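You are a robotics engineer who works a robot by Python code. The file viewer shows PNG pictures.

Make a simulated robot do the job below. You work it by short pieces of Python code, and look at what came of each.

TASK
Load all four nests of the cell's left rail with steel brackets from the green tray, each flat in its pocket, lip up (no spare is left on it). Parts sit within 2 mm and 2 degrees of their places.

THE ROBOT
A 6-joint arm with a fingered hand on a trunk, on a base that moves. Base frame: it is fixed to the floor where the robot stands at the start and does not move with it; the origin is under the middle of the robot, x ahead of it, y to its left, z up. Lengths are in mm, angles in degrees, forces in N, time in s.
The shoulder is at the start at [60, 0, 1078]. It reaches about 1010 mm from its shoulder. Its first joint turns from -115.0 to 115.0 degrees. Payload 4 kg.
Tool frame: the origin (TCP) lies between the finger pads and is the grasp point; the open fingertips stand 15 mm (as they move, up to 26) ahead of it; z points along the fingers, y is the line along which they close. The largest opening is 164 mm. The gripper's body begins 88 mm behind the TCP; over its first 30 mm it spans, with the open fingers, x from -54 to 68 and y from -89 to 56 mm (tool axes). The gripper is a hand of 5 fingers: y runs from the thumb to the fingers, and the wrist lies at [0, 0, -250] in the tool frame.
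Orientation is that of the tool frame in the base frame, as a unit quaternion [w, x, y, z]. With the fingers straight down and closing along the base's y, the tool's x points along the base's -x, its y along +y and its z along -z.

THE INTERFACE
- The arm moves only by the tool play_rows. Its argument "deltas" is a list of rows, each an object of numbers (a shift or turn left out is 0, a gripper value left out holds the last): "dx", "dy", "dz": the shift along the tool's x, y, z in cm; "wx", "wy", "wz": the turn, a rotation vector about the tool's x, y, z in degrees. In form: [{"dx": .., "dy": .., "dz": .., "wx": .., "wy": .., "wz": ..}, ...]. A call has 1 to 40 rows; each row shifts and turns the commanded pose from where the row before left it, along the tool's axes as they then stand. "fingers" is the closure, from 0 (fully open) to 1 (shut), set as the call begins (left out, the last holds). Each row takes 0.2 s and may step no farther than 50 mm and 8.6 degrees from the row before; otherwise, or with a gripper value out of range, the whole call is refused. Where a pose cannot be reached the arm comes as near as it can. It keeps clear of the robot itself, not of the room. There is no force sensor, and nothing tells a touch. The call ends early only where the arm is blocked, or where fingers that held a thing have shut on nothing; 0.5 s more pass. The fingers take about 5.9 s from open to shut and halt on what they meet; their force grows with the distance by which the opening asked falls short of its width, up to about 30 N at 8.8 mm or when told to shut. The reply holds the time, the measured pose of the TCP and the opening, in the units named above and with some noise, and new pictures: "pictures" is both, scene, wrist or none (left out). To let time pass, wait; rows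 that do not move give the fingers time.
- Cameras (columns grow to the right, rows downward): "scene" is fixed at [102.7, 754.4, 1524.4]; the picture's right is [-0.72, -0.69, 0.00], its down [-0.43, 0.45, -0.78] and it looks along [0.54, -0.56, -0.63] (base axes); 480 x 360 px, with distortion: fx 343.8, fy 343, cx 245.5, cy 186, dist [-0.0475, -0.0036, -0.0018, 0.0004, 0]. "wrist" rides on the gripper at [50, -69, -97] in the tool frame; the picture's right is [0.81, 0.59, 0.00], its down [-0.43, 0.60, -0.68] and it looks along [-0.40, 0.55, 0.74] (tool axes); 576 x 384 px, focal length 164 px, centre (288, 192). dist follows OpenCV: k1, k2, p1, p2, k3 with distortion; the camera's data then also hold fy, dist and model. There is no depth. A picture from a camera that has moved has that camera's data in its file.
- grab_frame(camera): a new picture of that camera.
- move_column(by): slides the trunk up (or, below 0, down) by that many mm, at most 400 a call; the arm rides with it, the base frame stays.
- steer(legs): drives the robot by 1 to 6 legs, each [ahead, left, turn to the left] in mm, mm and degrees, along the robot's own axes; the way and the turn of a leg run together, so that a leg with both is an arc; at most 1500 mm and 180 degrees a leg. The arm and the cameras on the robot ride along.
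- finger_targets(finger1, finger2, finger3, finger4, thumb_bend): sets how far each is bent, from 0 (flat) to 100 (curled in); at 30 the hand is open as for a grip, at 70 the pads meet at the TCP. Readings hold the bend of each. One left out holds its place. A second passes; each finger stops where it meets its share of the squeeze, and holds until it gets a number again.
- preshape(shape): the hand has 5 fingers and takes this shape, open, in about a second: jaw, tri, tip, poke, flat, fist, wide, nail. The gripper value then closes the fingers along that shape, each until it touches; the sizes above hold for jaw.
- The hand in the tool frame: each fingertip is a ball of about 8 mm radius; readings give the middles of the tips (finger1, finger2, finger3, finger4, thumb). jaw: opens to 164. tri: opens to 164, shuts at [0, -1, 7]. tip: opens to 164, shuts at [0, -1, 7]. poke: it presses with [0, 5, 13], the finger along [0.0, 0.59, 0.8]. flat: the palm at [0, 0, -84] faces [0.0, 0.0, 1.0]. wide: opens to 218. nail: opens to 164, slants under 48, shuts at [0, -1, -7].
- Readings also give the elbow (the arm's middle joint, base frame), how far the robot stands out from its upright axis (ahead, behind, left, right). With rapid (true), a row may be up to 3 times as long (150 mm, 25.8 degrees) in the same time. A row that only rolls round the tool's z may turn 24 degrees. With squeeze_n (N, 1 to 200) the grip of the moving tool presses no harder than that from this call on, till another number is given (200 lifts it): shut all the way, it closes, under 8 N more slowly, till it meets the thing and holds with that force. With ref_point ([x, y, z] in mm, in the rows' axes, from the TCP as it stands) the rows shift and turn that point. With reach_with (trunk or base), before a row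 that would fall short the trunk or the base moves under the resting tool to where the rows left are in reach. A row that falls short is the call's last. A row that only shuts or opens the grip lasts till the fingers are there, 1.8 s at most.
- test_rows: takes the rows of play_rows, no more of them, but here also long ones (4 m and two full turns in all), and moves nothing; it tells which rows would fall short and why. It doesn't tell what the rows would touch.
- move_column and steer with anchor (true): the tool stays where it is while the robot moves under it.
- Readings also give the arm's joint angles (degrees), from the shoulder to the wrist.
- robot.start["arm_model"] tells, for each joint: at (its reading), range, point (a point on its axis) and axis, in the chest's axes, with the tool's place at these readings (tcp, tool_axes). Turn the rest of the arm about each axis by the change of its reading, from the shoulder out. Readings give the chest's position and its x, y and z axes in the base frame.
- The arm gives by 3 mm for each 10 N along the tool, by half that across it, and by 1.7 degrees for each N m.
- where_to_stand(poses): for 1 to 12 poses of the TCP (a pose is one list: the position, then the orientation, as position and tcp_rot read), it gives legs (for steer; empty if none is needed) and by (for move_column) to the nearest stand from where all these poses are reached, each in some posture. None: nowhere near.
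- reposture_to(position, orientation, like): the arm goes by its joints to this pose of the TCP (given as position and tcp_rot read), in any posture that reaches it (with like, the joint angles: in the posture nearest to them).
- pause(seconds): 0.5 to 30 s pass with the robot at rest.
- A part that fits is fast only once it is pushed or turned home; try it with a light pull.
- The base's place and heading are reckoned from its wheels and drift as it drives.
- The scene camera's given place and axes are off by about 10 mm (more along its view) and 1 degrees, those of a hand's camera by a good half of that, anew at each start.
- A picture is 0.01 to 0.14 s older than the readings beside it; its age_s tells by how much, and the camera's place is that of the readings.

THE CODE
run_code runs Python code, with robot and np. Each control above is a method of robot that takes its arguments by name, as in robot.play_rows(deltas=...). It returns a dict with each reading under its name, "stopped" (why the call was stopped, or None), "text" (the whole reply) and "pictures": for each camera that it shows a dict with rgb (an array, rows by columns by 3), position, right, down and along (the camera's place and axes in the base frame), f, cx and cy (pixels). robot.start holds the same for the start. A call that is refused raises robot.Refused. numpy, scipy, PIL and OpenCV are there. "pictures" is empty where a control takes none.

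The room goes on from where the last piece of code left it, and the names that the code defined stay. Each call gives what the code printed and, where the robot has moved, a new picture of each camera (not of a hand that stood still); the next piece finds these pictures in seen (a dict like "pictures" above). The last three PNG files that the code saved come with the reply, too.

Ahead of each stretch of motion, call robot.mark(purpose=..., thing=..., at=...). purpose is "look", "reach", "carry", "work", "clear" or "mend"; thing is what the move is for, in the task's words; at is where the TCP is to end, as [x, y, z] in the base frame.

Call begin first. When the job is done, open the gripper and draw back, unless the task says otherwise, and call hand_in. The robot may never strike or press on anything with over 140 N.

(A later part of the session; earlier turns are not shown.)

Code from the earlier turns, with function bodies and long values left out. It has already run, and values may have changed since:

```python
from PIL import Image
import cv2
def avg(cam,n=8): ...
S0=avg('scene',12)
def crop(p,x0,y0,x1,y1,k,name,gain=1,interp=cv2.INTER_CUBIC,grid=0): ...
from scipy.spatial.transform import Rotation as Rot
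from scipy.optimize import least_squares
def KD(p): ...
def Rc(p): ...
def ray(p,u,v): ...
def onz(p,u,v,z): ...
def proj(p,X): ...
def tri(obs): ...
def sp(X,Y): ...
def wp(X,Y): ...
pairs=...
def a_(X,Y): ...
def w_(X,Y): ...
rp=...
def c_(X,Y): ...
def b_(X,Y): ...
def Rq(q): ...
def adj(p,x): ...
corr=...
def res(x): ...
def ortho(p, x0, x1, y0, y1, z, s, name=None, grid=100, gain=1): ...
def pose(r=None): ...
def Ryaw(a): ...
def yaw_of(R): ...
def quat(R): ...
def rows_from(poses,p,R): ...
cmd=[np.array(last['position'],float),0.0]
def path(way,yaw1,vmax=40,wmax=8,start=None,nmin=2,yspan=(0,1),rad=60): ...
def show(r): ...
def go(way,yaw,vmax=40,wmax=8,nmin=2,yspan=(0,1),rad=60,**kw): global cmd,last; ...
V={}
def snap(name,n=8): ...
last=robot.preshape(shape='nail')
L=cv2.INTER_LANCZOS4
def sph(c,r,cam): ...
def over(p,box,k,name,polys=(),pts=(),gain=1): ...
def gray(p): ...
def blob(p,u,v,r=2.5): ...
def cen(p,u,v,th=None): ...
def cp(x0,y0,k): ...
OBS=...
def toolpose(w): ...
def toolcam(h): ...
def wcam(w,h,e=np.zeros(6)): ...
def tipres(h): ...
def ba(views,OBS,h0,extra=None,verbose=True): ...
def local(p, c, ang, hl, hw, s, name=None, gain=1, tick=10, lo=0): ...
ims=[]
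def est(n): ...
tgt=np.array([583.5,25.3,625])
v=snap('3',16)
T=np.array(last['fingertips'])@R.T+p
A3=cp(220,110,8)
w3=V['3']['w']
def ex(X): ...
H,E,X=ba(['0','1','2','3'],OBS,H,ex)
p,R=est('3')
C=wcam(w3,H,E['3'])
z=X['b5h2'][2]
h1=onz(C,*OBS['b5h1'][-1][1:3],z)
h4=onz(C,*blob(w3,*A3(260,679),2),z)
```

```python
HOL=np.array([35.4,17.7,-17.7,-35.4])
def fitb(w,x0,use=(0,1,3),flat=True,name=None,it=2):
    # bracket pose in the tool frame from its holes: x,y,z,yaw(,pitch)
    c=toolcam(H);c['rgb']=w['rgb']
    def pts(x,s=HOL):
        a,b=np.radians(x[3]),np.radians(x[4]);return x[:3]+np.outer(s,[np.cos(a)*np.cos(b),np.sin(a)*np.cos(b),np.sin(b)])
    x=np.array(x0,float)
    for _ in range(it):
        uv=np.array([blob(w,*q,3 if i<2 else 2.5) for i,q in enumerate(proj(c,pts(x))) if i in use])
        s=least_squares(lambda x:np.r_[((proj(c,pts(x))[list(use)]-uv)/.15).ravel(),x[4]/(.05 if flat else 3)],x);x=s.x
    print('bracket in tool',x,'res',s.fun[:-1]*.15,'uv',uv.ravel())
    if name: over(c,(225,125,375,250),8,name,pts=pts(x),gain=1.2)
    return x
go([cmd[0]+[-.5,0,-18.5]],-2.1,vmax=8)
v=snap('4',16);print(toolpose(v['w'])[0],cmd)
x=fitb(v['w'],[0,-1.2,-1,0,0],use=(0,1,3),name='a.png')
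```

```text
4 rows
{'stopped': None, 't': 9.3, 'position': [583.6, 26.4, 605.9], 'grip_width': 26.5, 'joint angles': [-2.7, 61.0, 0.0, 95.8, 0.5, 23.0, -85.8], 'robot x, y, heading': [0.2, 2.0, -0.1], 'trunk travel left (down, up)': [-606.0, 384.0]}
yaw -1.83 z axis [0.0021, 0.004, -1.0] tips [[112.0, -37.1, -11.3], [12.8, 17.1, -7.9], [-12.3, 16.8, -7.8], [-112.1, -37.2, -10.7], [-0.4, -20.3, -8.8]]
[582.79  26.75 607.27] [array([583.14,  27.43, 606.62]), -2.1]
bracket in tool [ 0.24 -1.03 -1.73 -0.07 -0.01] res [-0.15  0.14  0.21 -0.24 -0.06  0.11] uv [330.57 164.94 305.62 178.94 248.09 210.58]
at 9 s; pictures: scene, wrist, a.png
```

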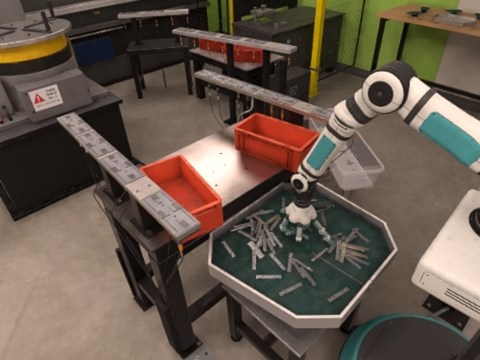

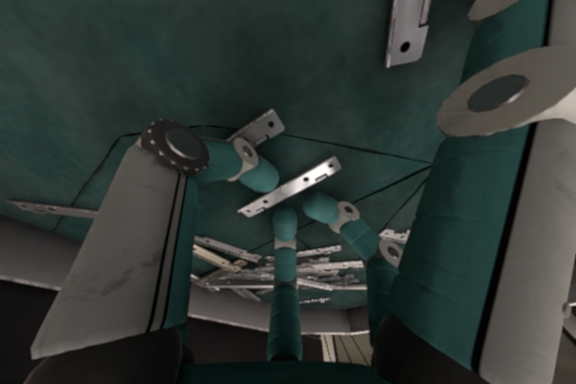

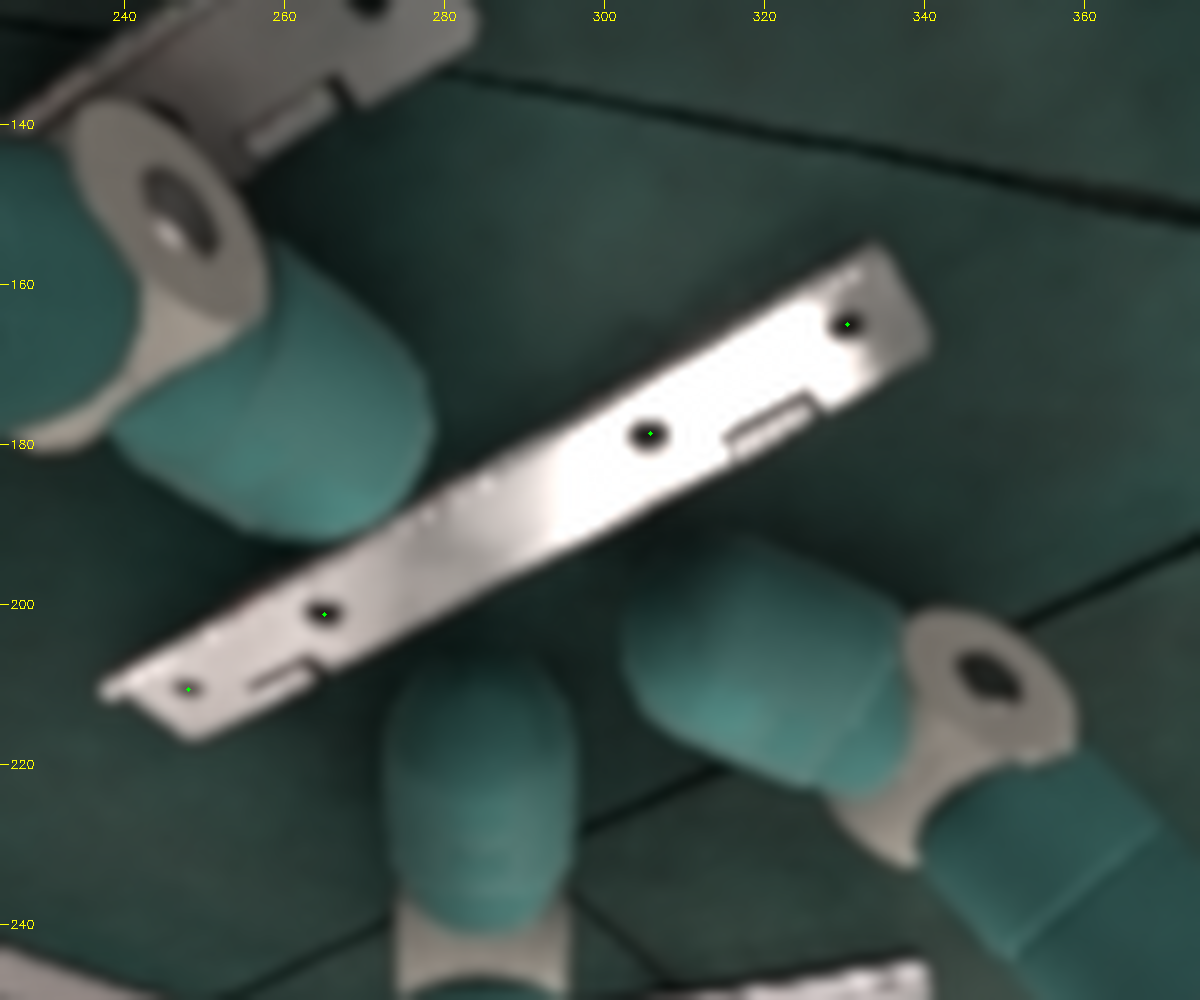

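```python
x=fitb(v['w'],x,use=(0,1,2,3))
go([cmd[0]+[0,0,-2]],-2.1,vmax=8,nmin=1)
v=snap('5',16);print(toolpose(v['w'])[0],cmd)
x=fitb(v['w'],x+[0,0,-1,0,0],use=(0,1,2,3),name='a.png')
```

```text
bracket in tool [ 0.24 -1.02 -1.71 -0.05 -0.01] res [-0.15  0.14  0.21 -0.25 -0.    0.03 -0.06  0.08] uv [330.57 164.94 305.62 178.94 265.09 201.2  248.09 210.58]
1 rows
{'stopped': None, 't': 9.9, 'position': [583.5, 26.6, 605.7], 'grip_width': 26.9, 'joint angles': [-2.7, 61.1, 0.0, 95.7, 0.6, 23.1, -85.9], 'robot x, y, heading': [0.2, 2.0, -0.1], 'trunk travel left (down, up)': [-606.0, 384.0]}
yaw -1.83 z axis [0.0001, 0.004, -1.0] tips [[112.7, -37.1, -11.6], [12.5, 17.7, -8.0], [-12.3, 16.8, -7.8], [-112.1, -37.2, -10.7], [-0.4, -20.3, -8.8]]
[582.83  26.92 607.09] [array([583.14,  27.43, 604.62]), -2.1]
bracket in tool [ 0.13 -1.26 -1.86 -0.06 -0.01] res [-0.07  0.14  0.11 -0.23 -0.04  0.01 -0.    0.08] uv [330.21 164.89 305.4  178.91 264.78 201.25 247.68 210.63]
at 10 s; pictures: scene, wrist, a.png
```

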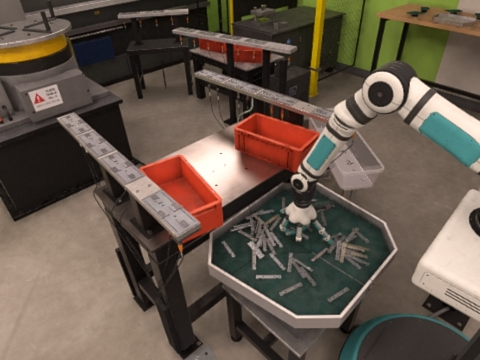

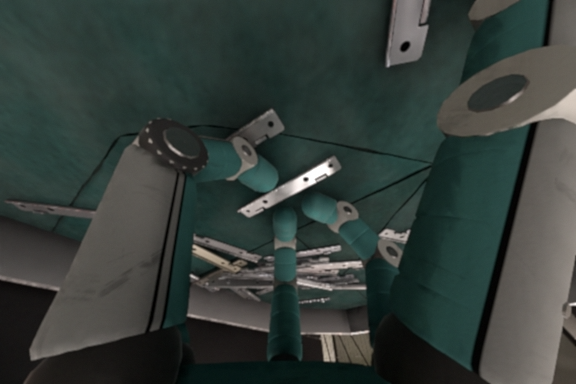

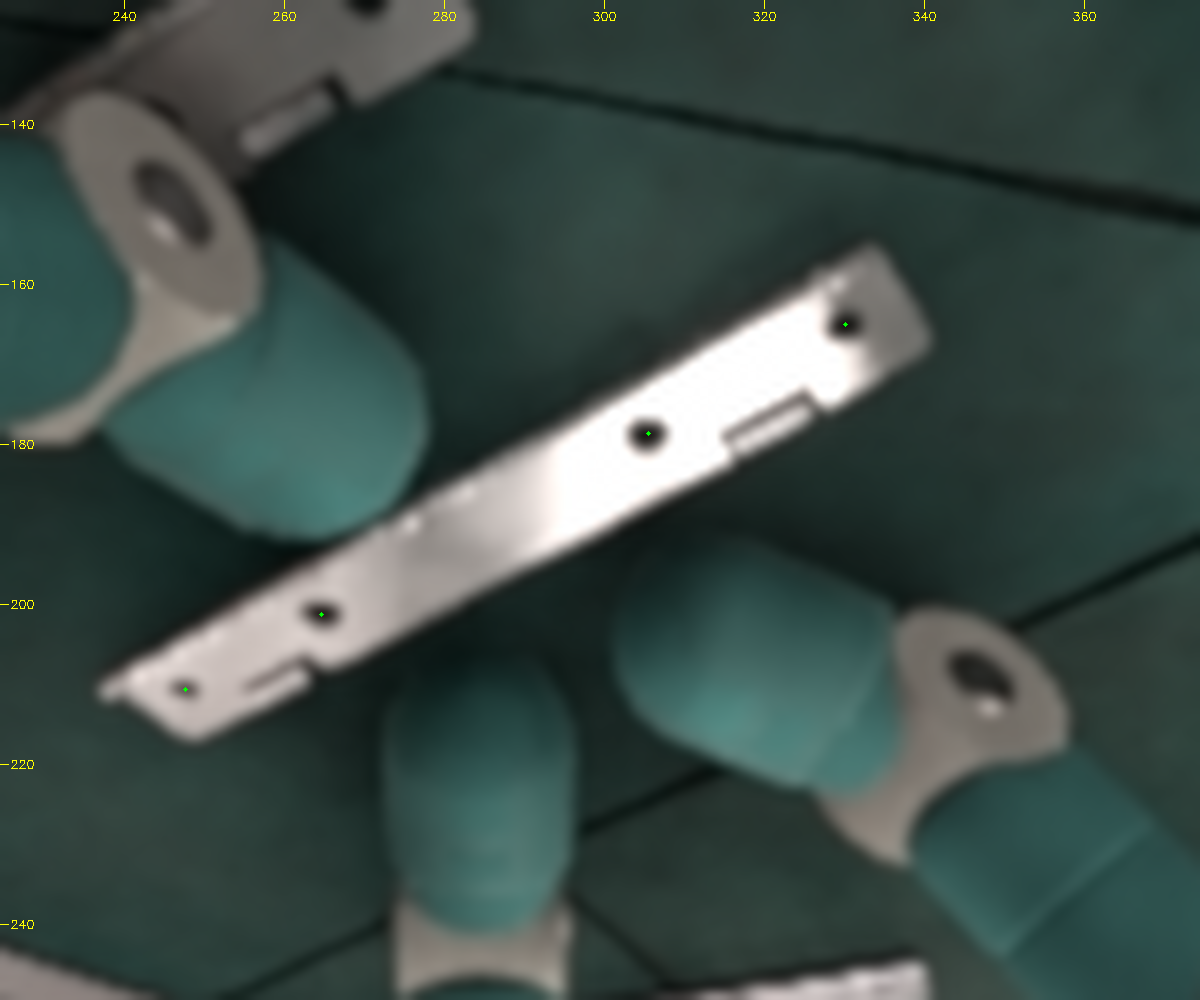

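```python
last=robot.play_rows(deltas=[dict(dz=-0.11),{},{},{}],fingers=1,squeeze_n=5);cmd[0]=cmd[0]+[0,0,1.1];show(last);print(last['text'])
v=snap('6',16);print(toolpose(v['w'])[0],cmd)
x=fitb(v['w'],x,use=(0,1,3),name='a.png')
```

```text
{'stopped': None, 't': 11.2, 'position': [583.4, 26.7, 606.4], 'grip_width': 12.0, 'joint angles': [-2.8, 61.0, 0.0, 95.8, 0.7, 23.0, -86.0], 'robot x, y, heading': [0.2, 2.0, -0.1], 'trunk travel left (down, up)': [-606.0, 384.0]}
yaw -1.83 z axis [0.0001, 0.004, -1.0] tips [[111.2, -36.6, -9.3], [7.9, 9.7, -8.8], [-7.7, 10.4, -8.2], [-110.0, -35.4, -8.7], [0.5, -14.5, -8.5]]
t: 11.2
position: [583.4, 26.7, 606.4]
tcp_rot: [0.0, 0.016, 1.0, 0.002]
grip_width: 12.0
shape: nail
bend: [1.0, 73.0, 73.0, 2.0, 61.0]
fingertips: [[111.2, -36.6, -9.3], [7.9, 9.7, -8.8], [-7.7, 10.4, -8.2], [-110.0, -35.4, -8.7], [0.5, -14.5, -8.5]]
joint angles: [-2.8, 61.0, 0.0, 95.8, 0.7, 23.0, -86.0]
elbow: [387.3, 15.7, 1215.8]
joints allow a turn about the tool's z of: [250.0, -80.0]
trunk travel left (down, up): [-606.0, 384.0]
robot x, y, heading: [0.2, 2.0, -0.1]
stands out: [706.0, 308.0, 308.0, 308.0]
chest position: [1.8, 0.3, 1076.9]
chest axes: [[1.0, 0.0, -0.0017], [0.0, 1.0, -0.001], [0.0017, 0.001, 1.0]]
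[583.14  26.64 607.94] [array([583.14,  27.43, 605.72]), -2.1]
bracket in tool [-0.41 -1.97 -1.59 -0.43 -0.01] res [-0.02  0.2   0.03 -0.31 -0.01  0.12] uv [328.57 163.98 304.07 178.32 246.82 210.28]
at 11 s; pictures: scene, wrist, a.png
```

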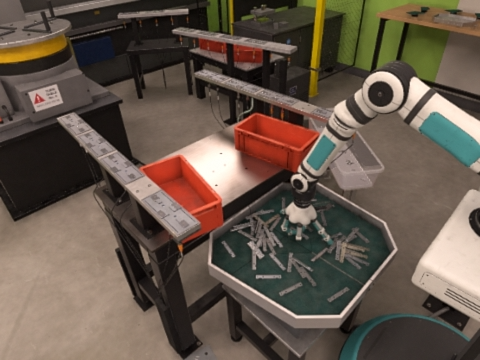

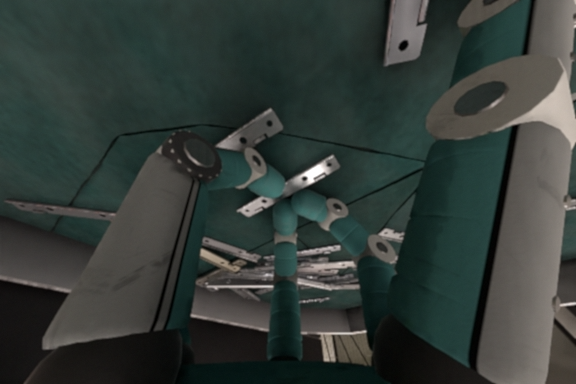

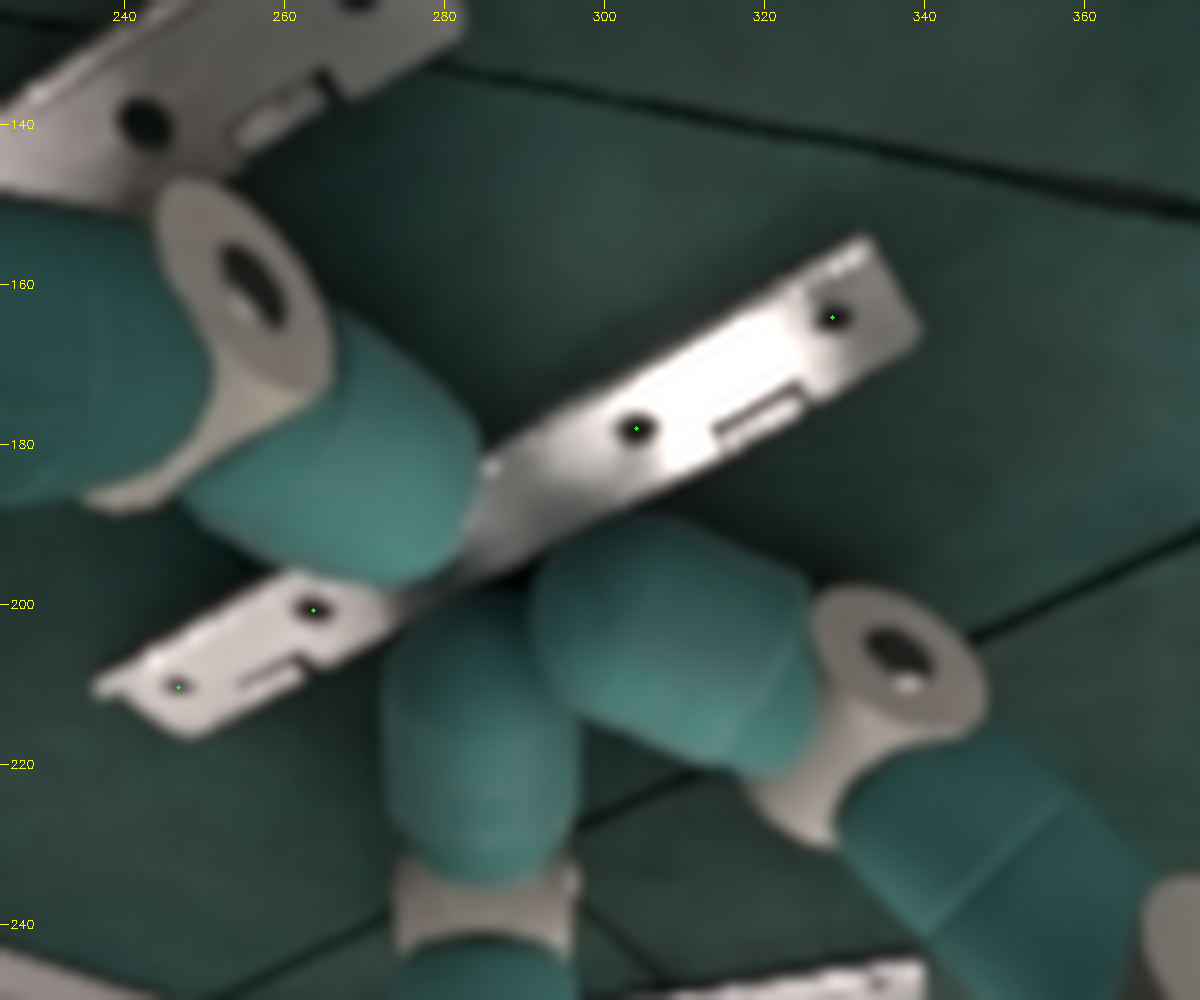

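```python
robot.mark(purpose='carry',thing='steel bracket to the first nest of the left rail',at=[730,430,903])
go([cmd[0]+[0,0,40]],-2.1,vmax=8)
v=snap('7',16);print(toolpose(v['w'])[0],cmd)
x=fitb(v['w'],x,use=(0,1,2,3),flat=False,name='a.png')
crop(v['s'],270,170,350,250,12,'b.png',grid=10)
crop(V['1']['s'],300,110,390,195,12,'c.png',grid=10)
```

```text
9 rows
{'stopped': None, 't': 13.2, 'position': [584.7, 27.6, 644.6], 'grip_width': 11.2, 'joint angles': [-2.8, 55.6, 0.0, 99.0, 0.5, 25.3, -85.8], 'robot x, y, heading': [0.2, 2.0, -0.1], 'trunk travel left (down, up)': [-606.0, 384.0]}
yaw -1.83 z axis [0.0021, 0.004, -1.0] tips [[98.7, -31.9, 1.2], [7.4, 9.8, -7.5], [-6.5, 10.1, -8.0], [-101.6, -33.1, -0.6], [0.5, -14.5, -8.5]]
[582.98  26.94 646.01] [array([583.14,  27.43, 645.72]), -2.1]
bracket in tool [-0.02 -2.8  -2.02 -0.93 -1.63] res [-0.05  0.05  0.12 -0.08 -0.17  0.04  0.1  -0.01] uv [328.74 163.79 303.77 177.69 263.67 199.98 246.73 209.28]
at 13 s; pictures: scene, wrist, a.png, b.png, c.png
```

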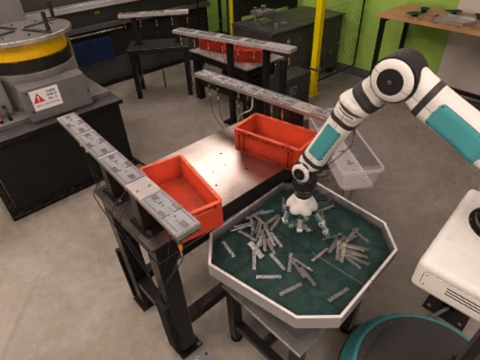

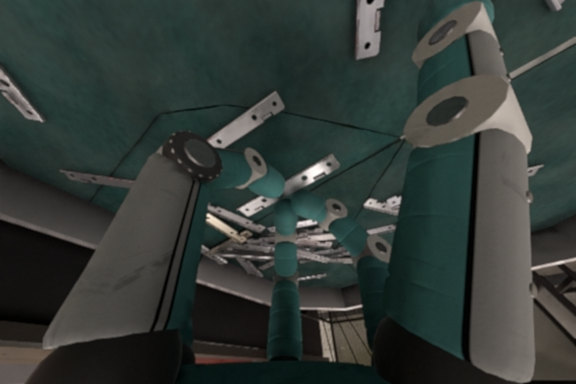

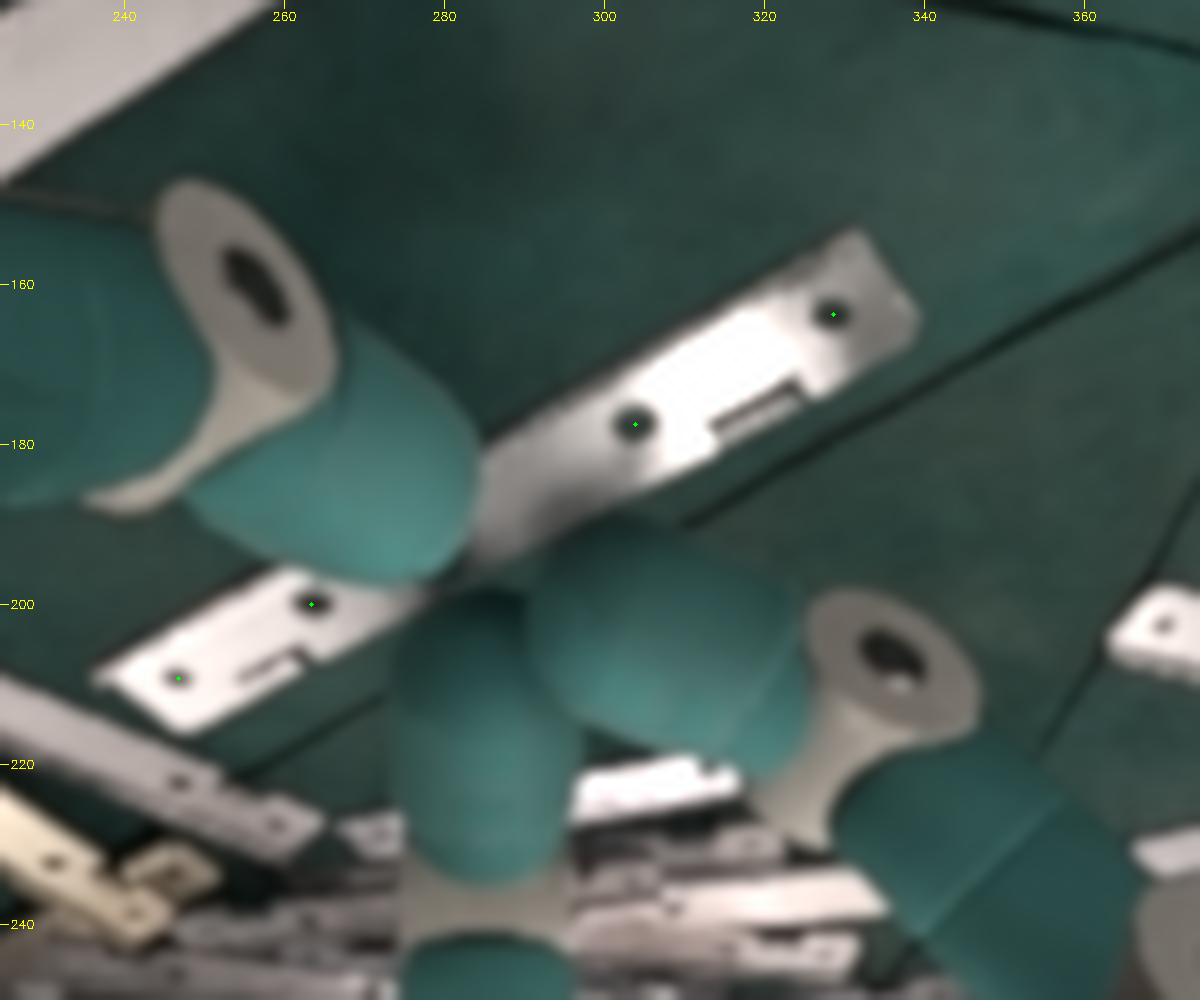

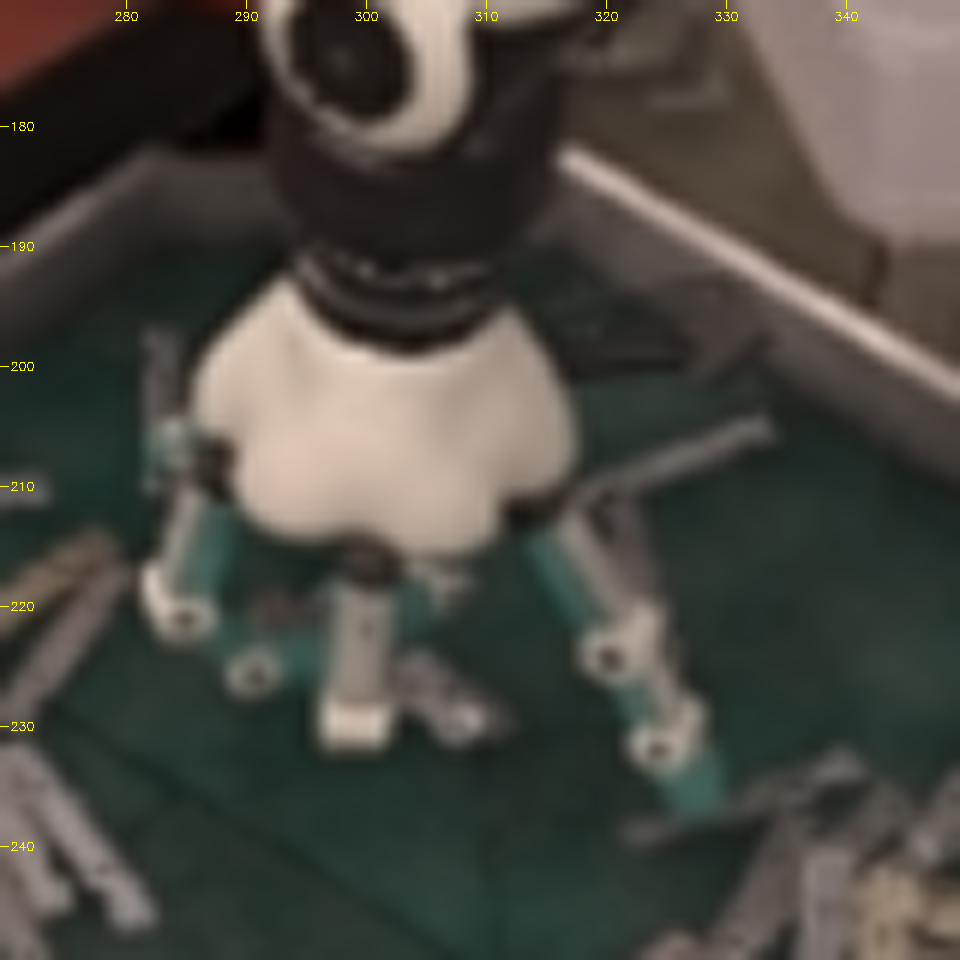

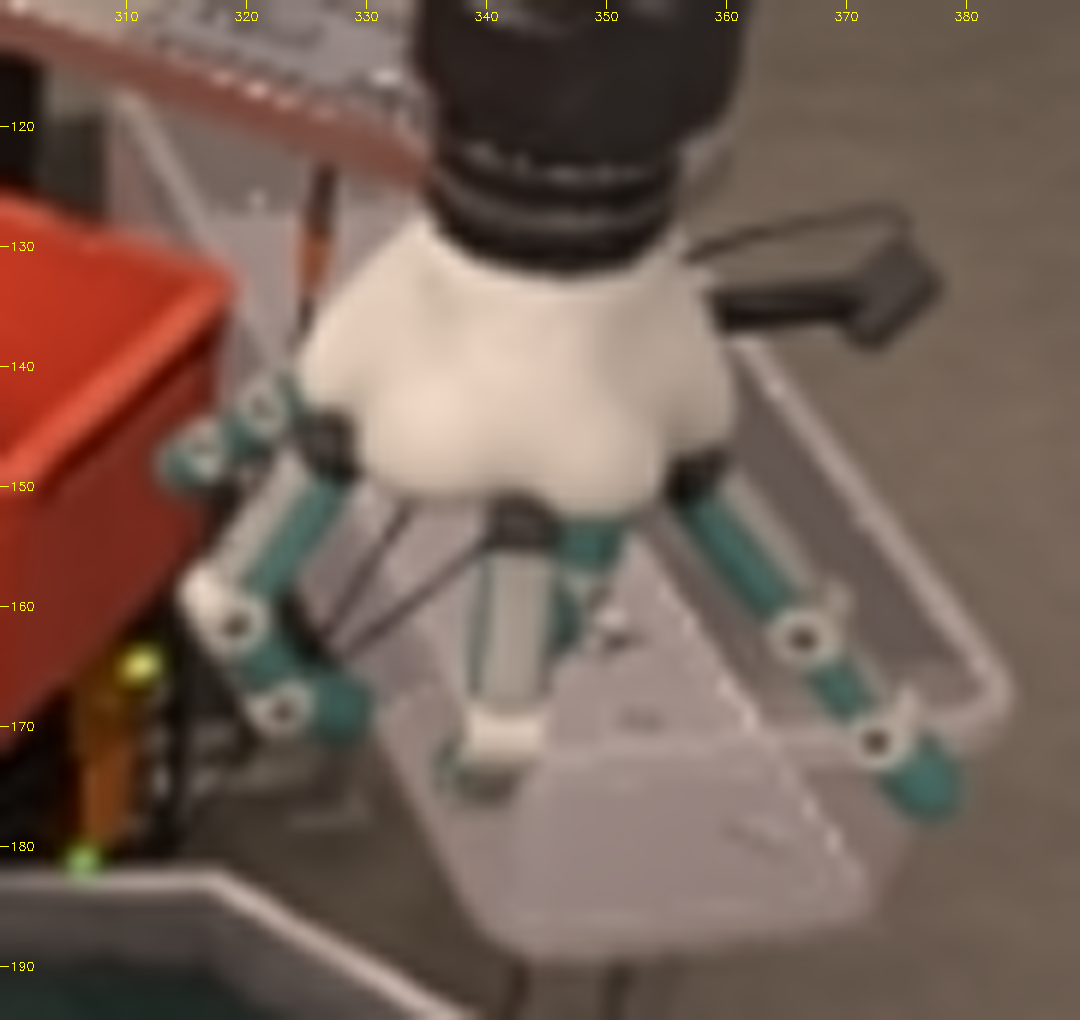

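```python
for n in '01234567': print(n,V[n]['r']['bend'],V[n]['r']['t'])
C0=wcam(V['0']['w'],H,E['0']);C1=wcam(V['1']['w'],H,E['1'])
s1=cp(300,110,12);s7=cp(270,170,12)
def tipw(n,i): p,R=est(n);return p+R@np.array(V[n]['r']['fingertips'][i])
known=[(np.array([583,24.3,610.3]),sp(697,440)),(np.array([594.8,-20.1,610.3]),sp(730,385)),(tipw('0',0),(427,84)),(tipw('0',1),(400.5,91)),(tipw('0',2),(364.7,81)),(tipw('1',0),s1(930,787))]
def res(x):
    S=adj(S0,x[:6]);o=[]
    for i,(a,b) in enumerate(corr):
        P,_=tri([(S,*a),(C0,*b)]);o+=list((proj(S,P)[0]-a)/.6)+list((proj(C0,P)[0]-b)/.6)
        if 7<=i<15:o.append((P[2]-610.3)/3)
    for P,uv in known:o+=list((proj(S,P)[0]-uv)/.6)
    return np.r_[o,x[:3]/12,x[3:6]/1]
sol=least_squares(res,np.zeros(6));print(sol.x,sol.cost);SX=sol.x
S1=adj(S0,SX)
for k,(a,b) in zip(list(pairs)+list(rp)+['r1','r2'],corr): print(k,*tri([(S1,*a),(C0,*b)]))
for uv in[(908,812),(810,720),(567,497),(497,428),(378,322),(322,270),(228,185),(183,135)]: print(onz(S1,*a_(*uv),903))
ortho(C0,-1200,1600,-600,2200,0,2.5,'a.png',200)
ortho(C1,-1200,1600,-600,2200,0,2.5,'b.png',200)
print(robot.where_to_stand(poses=[[730,430,903]+quat(Ryaw(-3.7)),[730,430,960]+quat(Ryaw(-3.7)),[595,-20,607]+quat(Ryaw(-7))]))
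print(robot.where_to_stand(poses=[[730,430,903]+quat(Ryaw(-3.7)),[1430,390,930]+quat(Ryaw(-3.7)),[456,230,607]+quat(Ryaw(-107))]))
```

```text
0 [30.0, 30.0, 30.0, 30.0, 30.0] 0.0
1 [0.0, 62.0, 62.0, 0.0, 51.0] 4.5
2 [0.0, 67.0, 67.0, 0.0, 56.0] 6.7
3 [0.0, 70.0, 70.0, 0.0, 58.0] 8.0
4 [0.0, 70.0, 70.0, 0.0, 58.0] 9.3
5 [0.0, 70.0, 70.0, 0.0, 57.0] 9.9
6 [1.0, 73.0, 73.0, 2.0, 61.0] 11.2
7 [18.0, 73.0, 73.0, 16.0, 61.0] 13.2
[-3.57  6.78  1.92  0.97 -1.06  0.74] 7.725441850833966
rimA [ 786.87 -125.15  643.25] [0.1, 0.1]
rimB [ 679.62 -221.55  643.54] [0.9, 0.9]
rimC [ 369.33 -195.1   642.48] [0.7, 0.7]
rimD [ 281.76 -105.46  645.86] [0.9, 0.9]
rimE [283.16 228.8  644.97] [0.4, 0.4]
rimF [371.98 313.9  647.46] [0.1, 0.1]
rimG [687.12 357.06 644.22] [2.1, 2.1]
b1 [335.69 148.45 608.32] [0.6, 0.6]
b2 [453.5  232.86 609.76] [0.4, 0.4]
b3 [533.62 245.74 611.69] [1.1, 1.1]
b4 [713.71 254.3  610.91] [0.3, 0.3]
b5 [580.42  24.86 611.1 ] [0.2, 0.2]
b6 [592.23 -19.21 610.67] [0.3, 0.3]
b7 [723.65 -56.77 610.44] [0.6, 0.6]
b8 [ 671.67 -140.19  609.54] [0.4, 0.4]
nearR [630.93 407.44 904.39] [1.3, 1.3]
nearL [640.27 474.15 898.89] [1.1, 1.1]
farR [1519.64  350.84  902.76] [1.2, 1.2]
farL [1533.04  421.63  900.09] [0.6, 0.6]
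gapR [818.61 396.4  905.56] [1.6, 1.6]
gapL [827.3  458.7  902.45] [0.4, 0.4]
r1 [ 610.21 -350.76  904.93] [0.1, 0.1]
r2 [ 607.09 -292.12  903.29] [0.4, 0.4]
[703.91 435.13 903.  ]
[775.51 430.19 903.  ]
[983.25 418.03 903.  ]
[1057.42  412.02  903.  ]
[1189.27  405.77  903.  ]
[1260.24  401.56  903.  ]
[1389.4  395.   903. ]
[1468.75  386.68  903.  ]
{'stopped': None, 'text': 'legs: [[225.0, 600.0, 0.0]]\nby: -100.0', 'legs': [[225.0, 600.0, 0.0]], 'by': -100.0, 'pictures': {}}
{'stopped': None, 'text': 'legs: [[900.0, 825.0, 0.0], [0.0, 0.0, -90.0]]\nby: -100.0', 'legs': [[900.0, 825.0, 0.0], [0.0, 0.0, -90.0]], 'by': -100.0, 'pictures': {}}
at 13 s; pictures: scene, wrist, a.png, b.png
```

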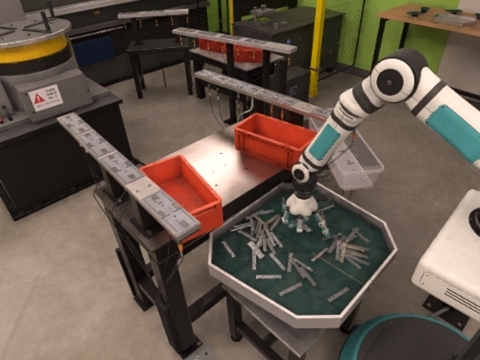

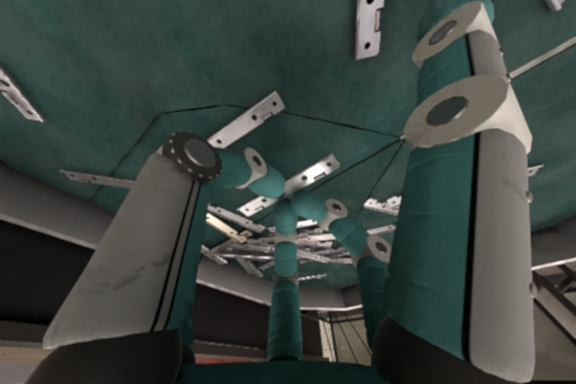

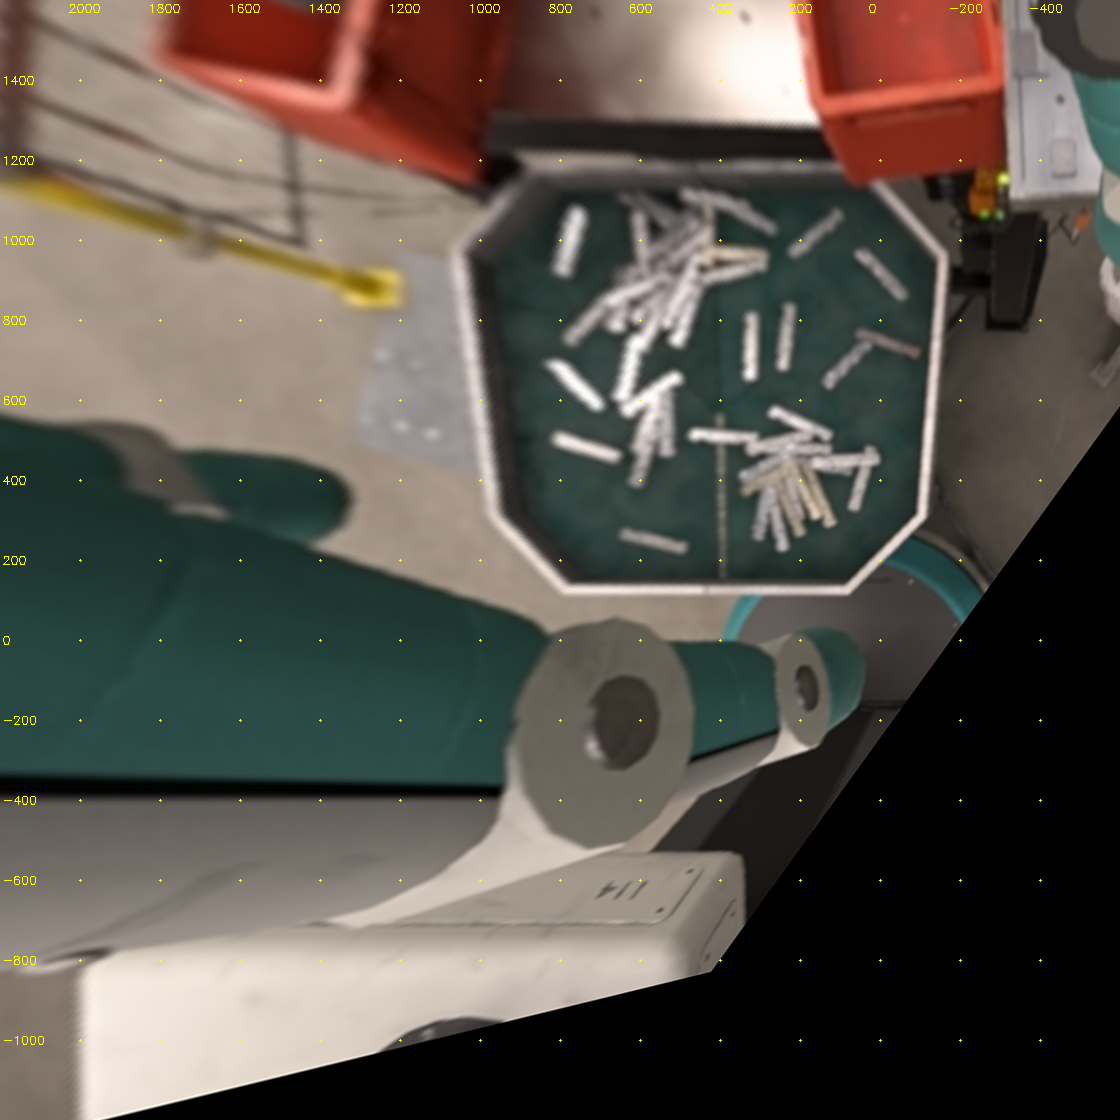

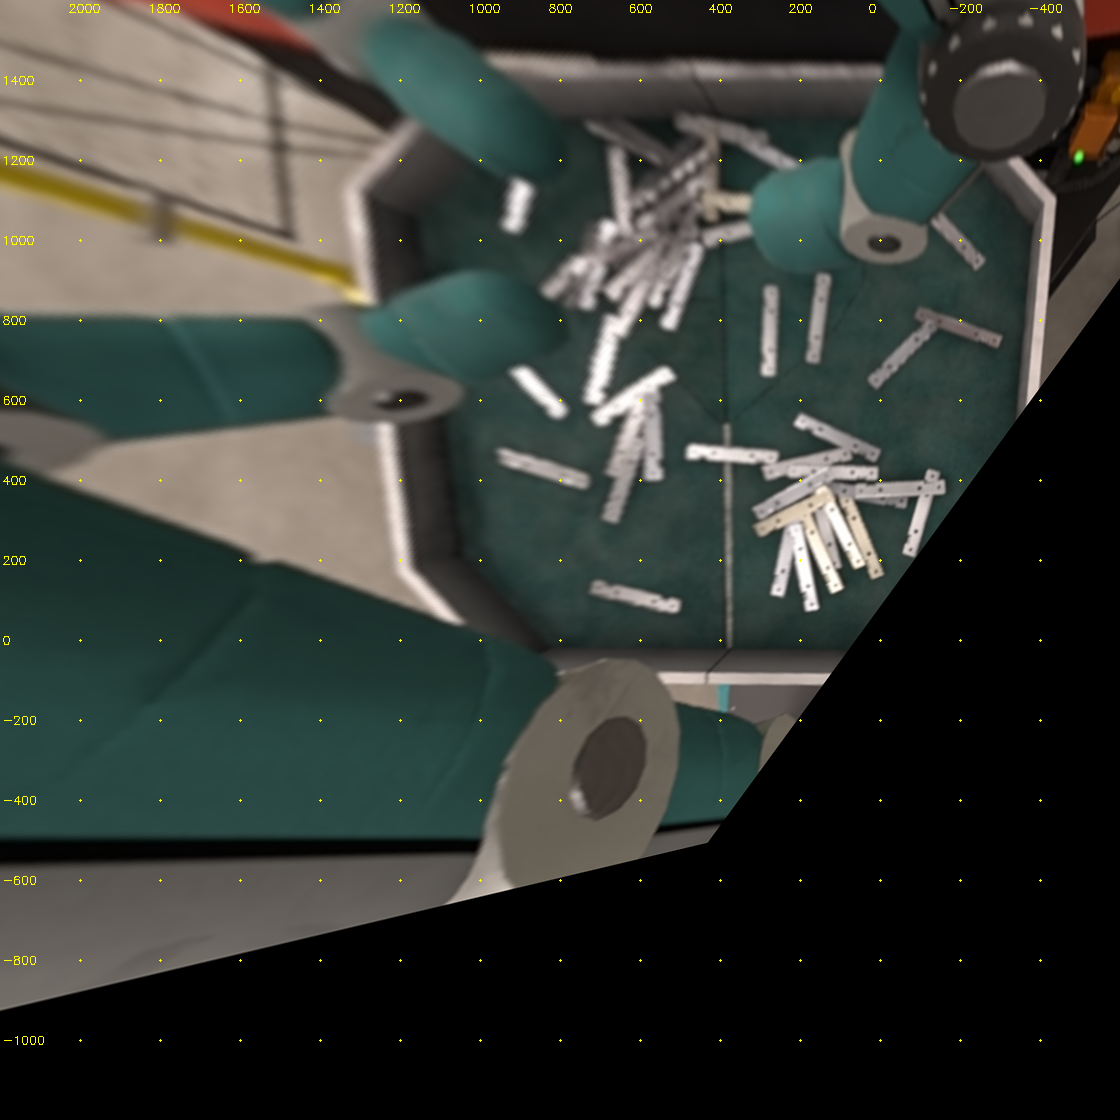

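```python
robot.mark(purpose='carry',thing='steel bracket to the first nest of the left rail',at=[740,432,903])
go([[590,35,780],[650,105,985]],-3.5,pictures='none')
print(last['bend'])
v=snap('8',8)
last=robot.steer(legs=[[0,290,0]]);print(last['text'])
v=snap('9',16);print(toolpose(v['w'])[0],cmd)
x=fitb(v['w'],x,use=(0,1,2,3),flat=False)
crop(v['w'],0,0,576,384,3,'a.png',grid=20)
C=wcam(v['w'],H);local(C,[740,432,903],-3.5,115,50,.16,'b.png',tick=10)
```

```text
13 rows
{'stopped': None, 't': 16.2, 'position': [651.2, 104.8, 985.0], 'grip_width': 11.1, 'joint angles': [-10.0, 30.4, 0.0, 83.2, -0.1, 66.4, -76.7], 'robot x, y, heading': [0.2, 2.0, -0.1], 'trunk travel left (down, up)': [-606.0, 384.0]}
yaw -3.32 z axis [-0.0001, -0.002, -1.0] tips [[95.9, -30.4, 2.6], [7.5, 10.1, -8.5], [-8.5, 10.1, -8.1], [-101.6, -33.1, -0.6], [-0.1, -13.7, -6.7]]
[22.0, 73.0, 73.0, 16.0, 61.0]
t: 18.6
position: [649.8, 389.0, 984.7]
tcp_rot: [-0.001, 0.027, 1.0, 0.0]
grip_width: 11.1
shape: nail
bend: [22.0, 73.0, 73.0, 16.0, 61.0]
fingertips: [[95.9, -30.4, 2.6], [7.5, 10.1, -8.5], [-8.5, 10.1, -8.1], [-101.6, -33.1, -0.6], [-0.1, -13.7, -6.7]]
joint angles: [-10.0, 30.4, 0.0, 83.2, 0.0, 66.4, -76.8]
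elbow: [268.8, 318.3, 1364.1]
trunk travel left (down, up): [-606.0, 384.0]
robot x, y, heading: [-1.1, 283.1, 0.2]
stands out: [763.0, 308.0, 308.0, 308.0]
chest position: [2.1, 283.4, 1078.0]
chest axes: [[1.0, 0.0031, -0.0018], [-0.0031, 1.0, -0.0014], [0.0018, 0.0014, 1.0]]
[649.11 388.65 985.79] [array([650., 105., 985.]), -3.5]
bracket in tool [ 2.99 -7.5  -9.97 -4.37 -9.54] res [-0.16  0.5   0.44 -1.08 -0.74  1.18  0.46 -0.6 ] uv [331.85 165.34 303.48 180.92 263.42 199.44 246.49 209.16]
at 19 s; pictures: scene, wrist, a.png, b.png
```

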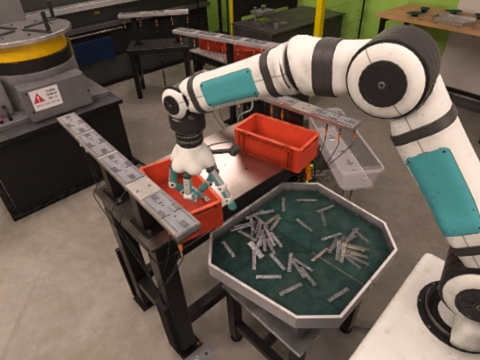

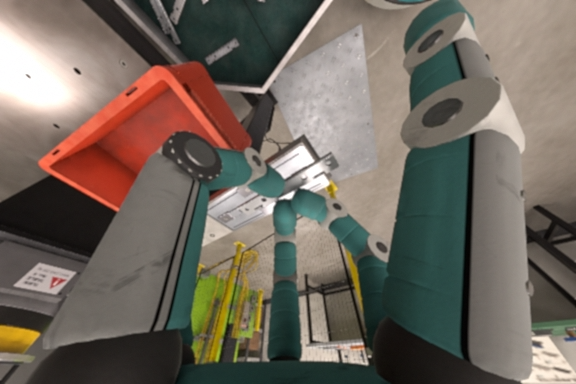

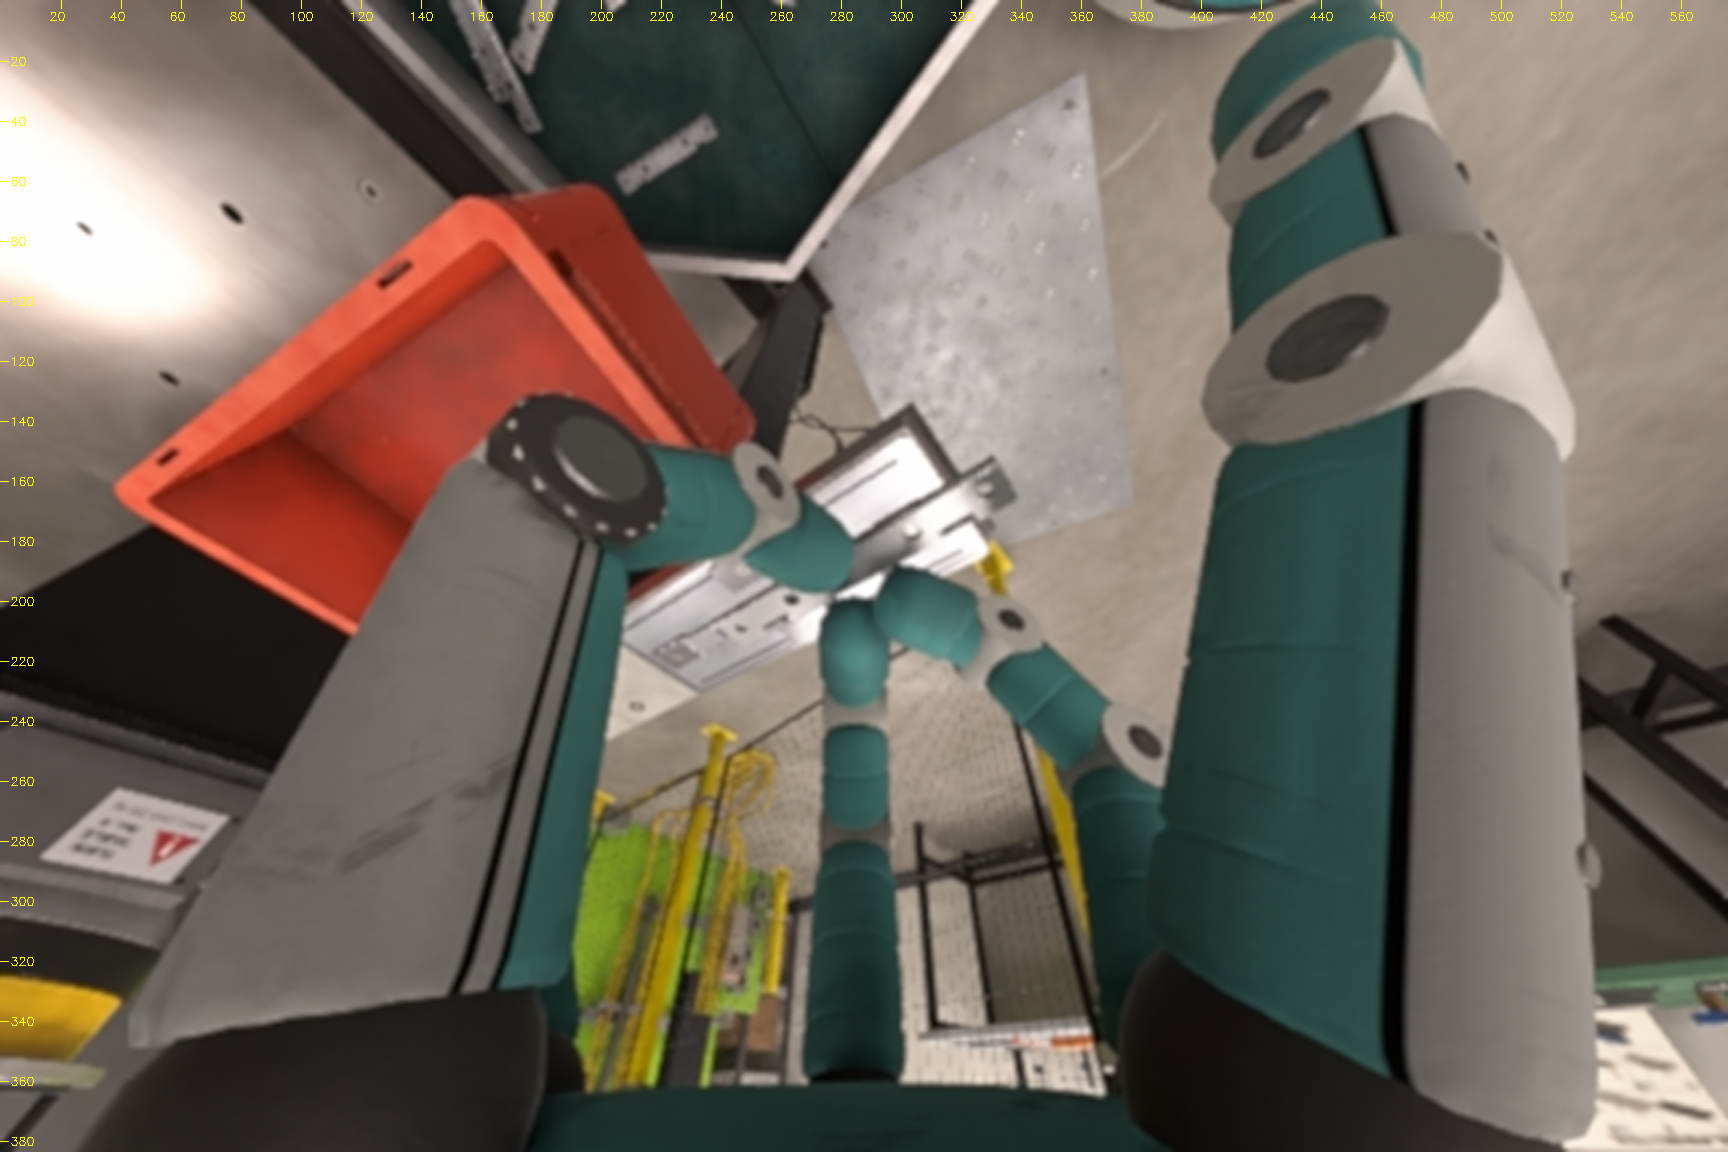

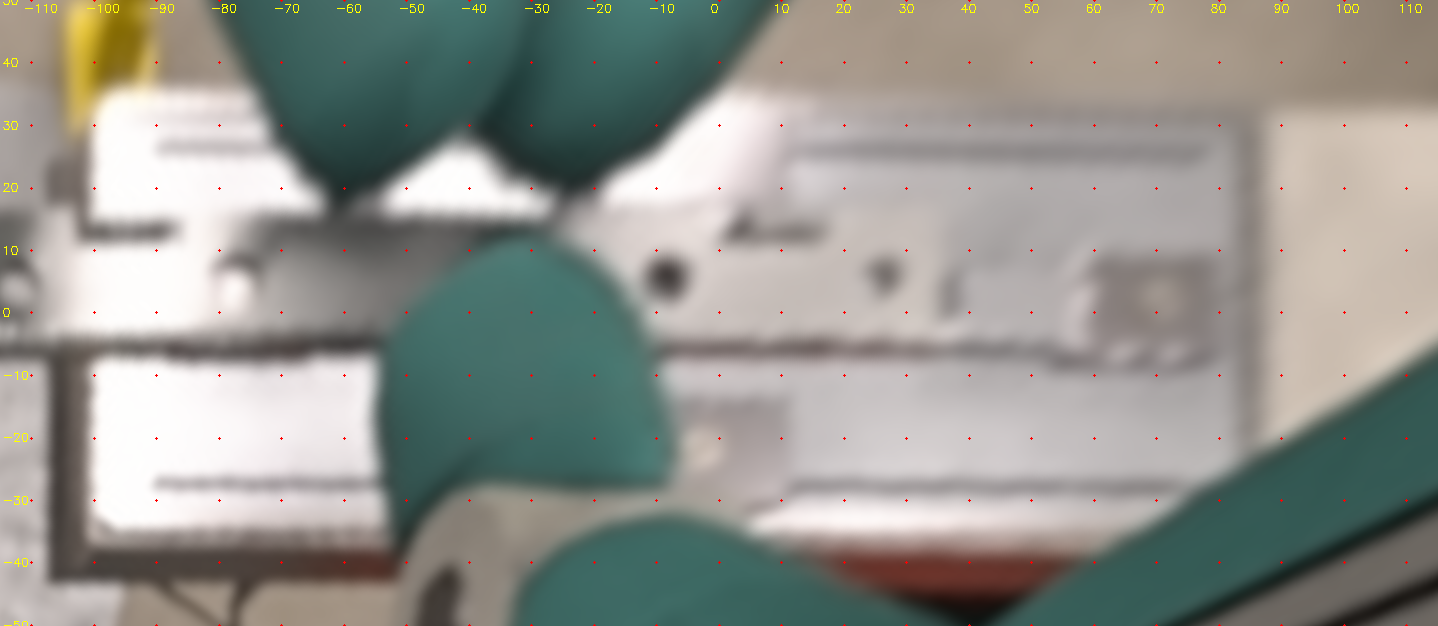

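```python
def resync(n):
    global cmd
    p,R=toolpose(V[n]['w']);p2,R2=pose(V[n]['r']);cmd=[(p+p2)/2,(yaw_of(R)+yaw_of(R2))/2];print('cmd',cmd)
resync('9')
go([[738,434,962]],-3.5,vmax=30)
v=snap('10',24);print(toolpose(v['w'])[0],cmd,last['bend'])
crop(v['w'],190,70,380,260,7,'a.png',grid=20,interp=L)
C=wcam(v['w'],H);local(C,[732,432,903],-3.5,110,50,.15,'b.png',tick=10)
ortho(wcam(V['9']['w'],H),-200,2200,0,1800,0,2,'c.png',200)
```

```text
cmd [array([649.46, 388.82, 985.24]), np.float64(-3.0956945167971432)]
6 rows
{'stopped': None, 't': 20.1, 'position': [738.2, 434.2, 961.2], 'grip_width': 11.1, 'joint angles': [-12.3, 49.1, 0.0, 55.9, 0.1, 75.0, -73.9], 'robot x, y, heading': [-1.0, 283.2, 0.2], 'trunk travel left (down, up)': [-606.0, 384.0]}
yaw -3.55 z axis [0.0, 0.0, -1.0] tips [[95.9, -30.4, 2.6], [7.5, 10.1, -8.5], [-8.5, 10.1, -8.1], [-101.6, -33.1, -0.6], [-0.1, -13.7, -6.7]]
[737.27 433.09 960.53] [array([738., 434., 962.]), -3.5] [22.0, 73.0, 73.0, 16.0, 61.0]
at 20 s; pictures: scene, wrist, a.png, b.png, c.png
```

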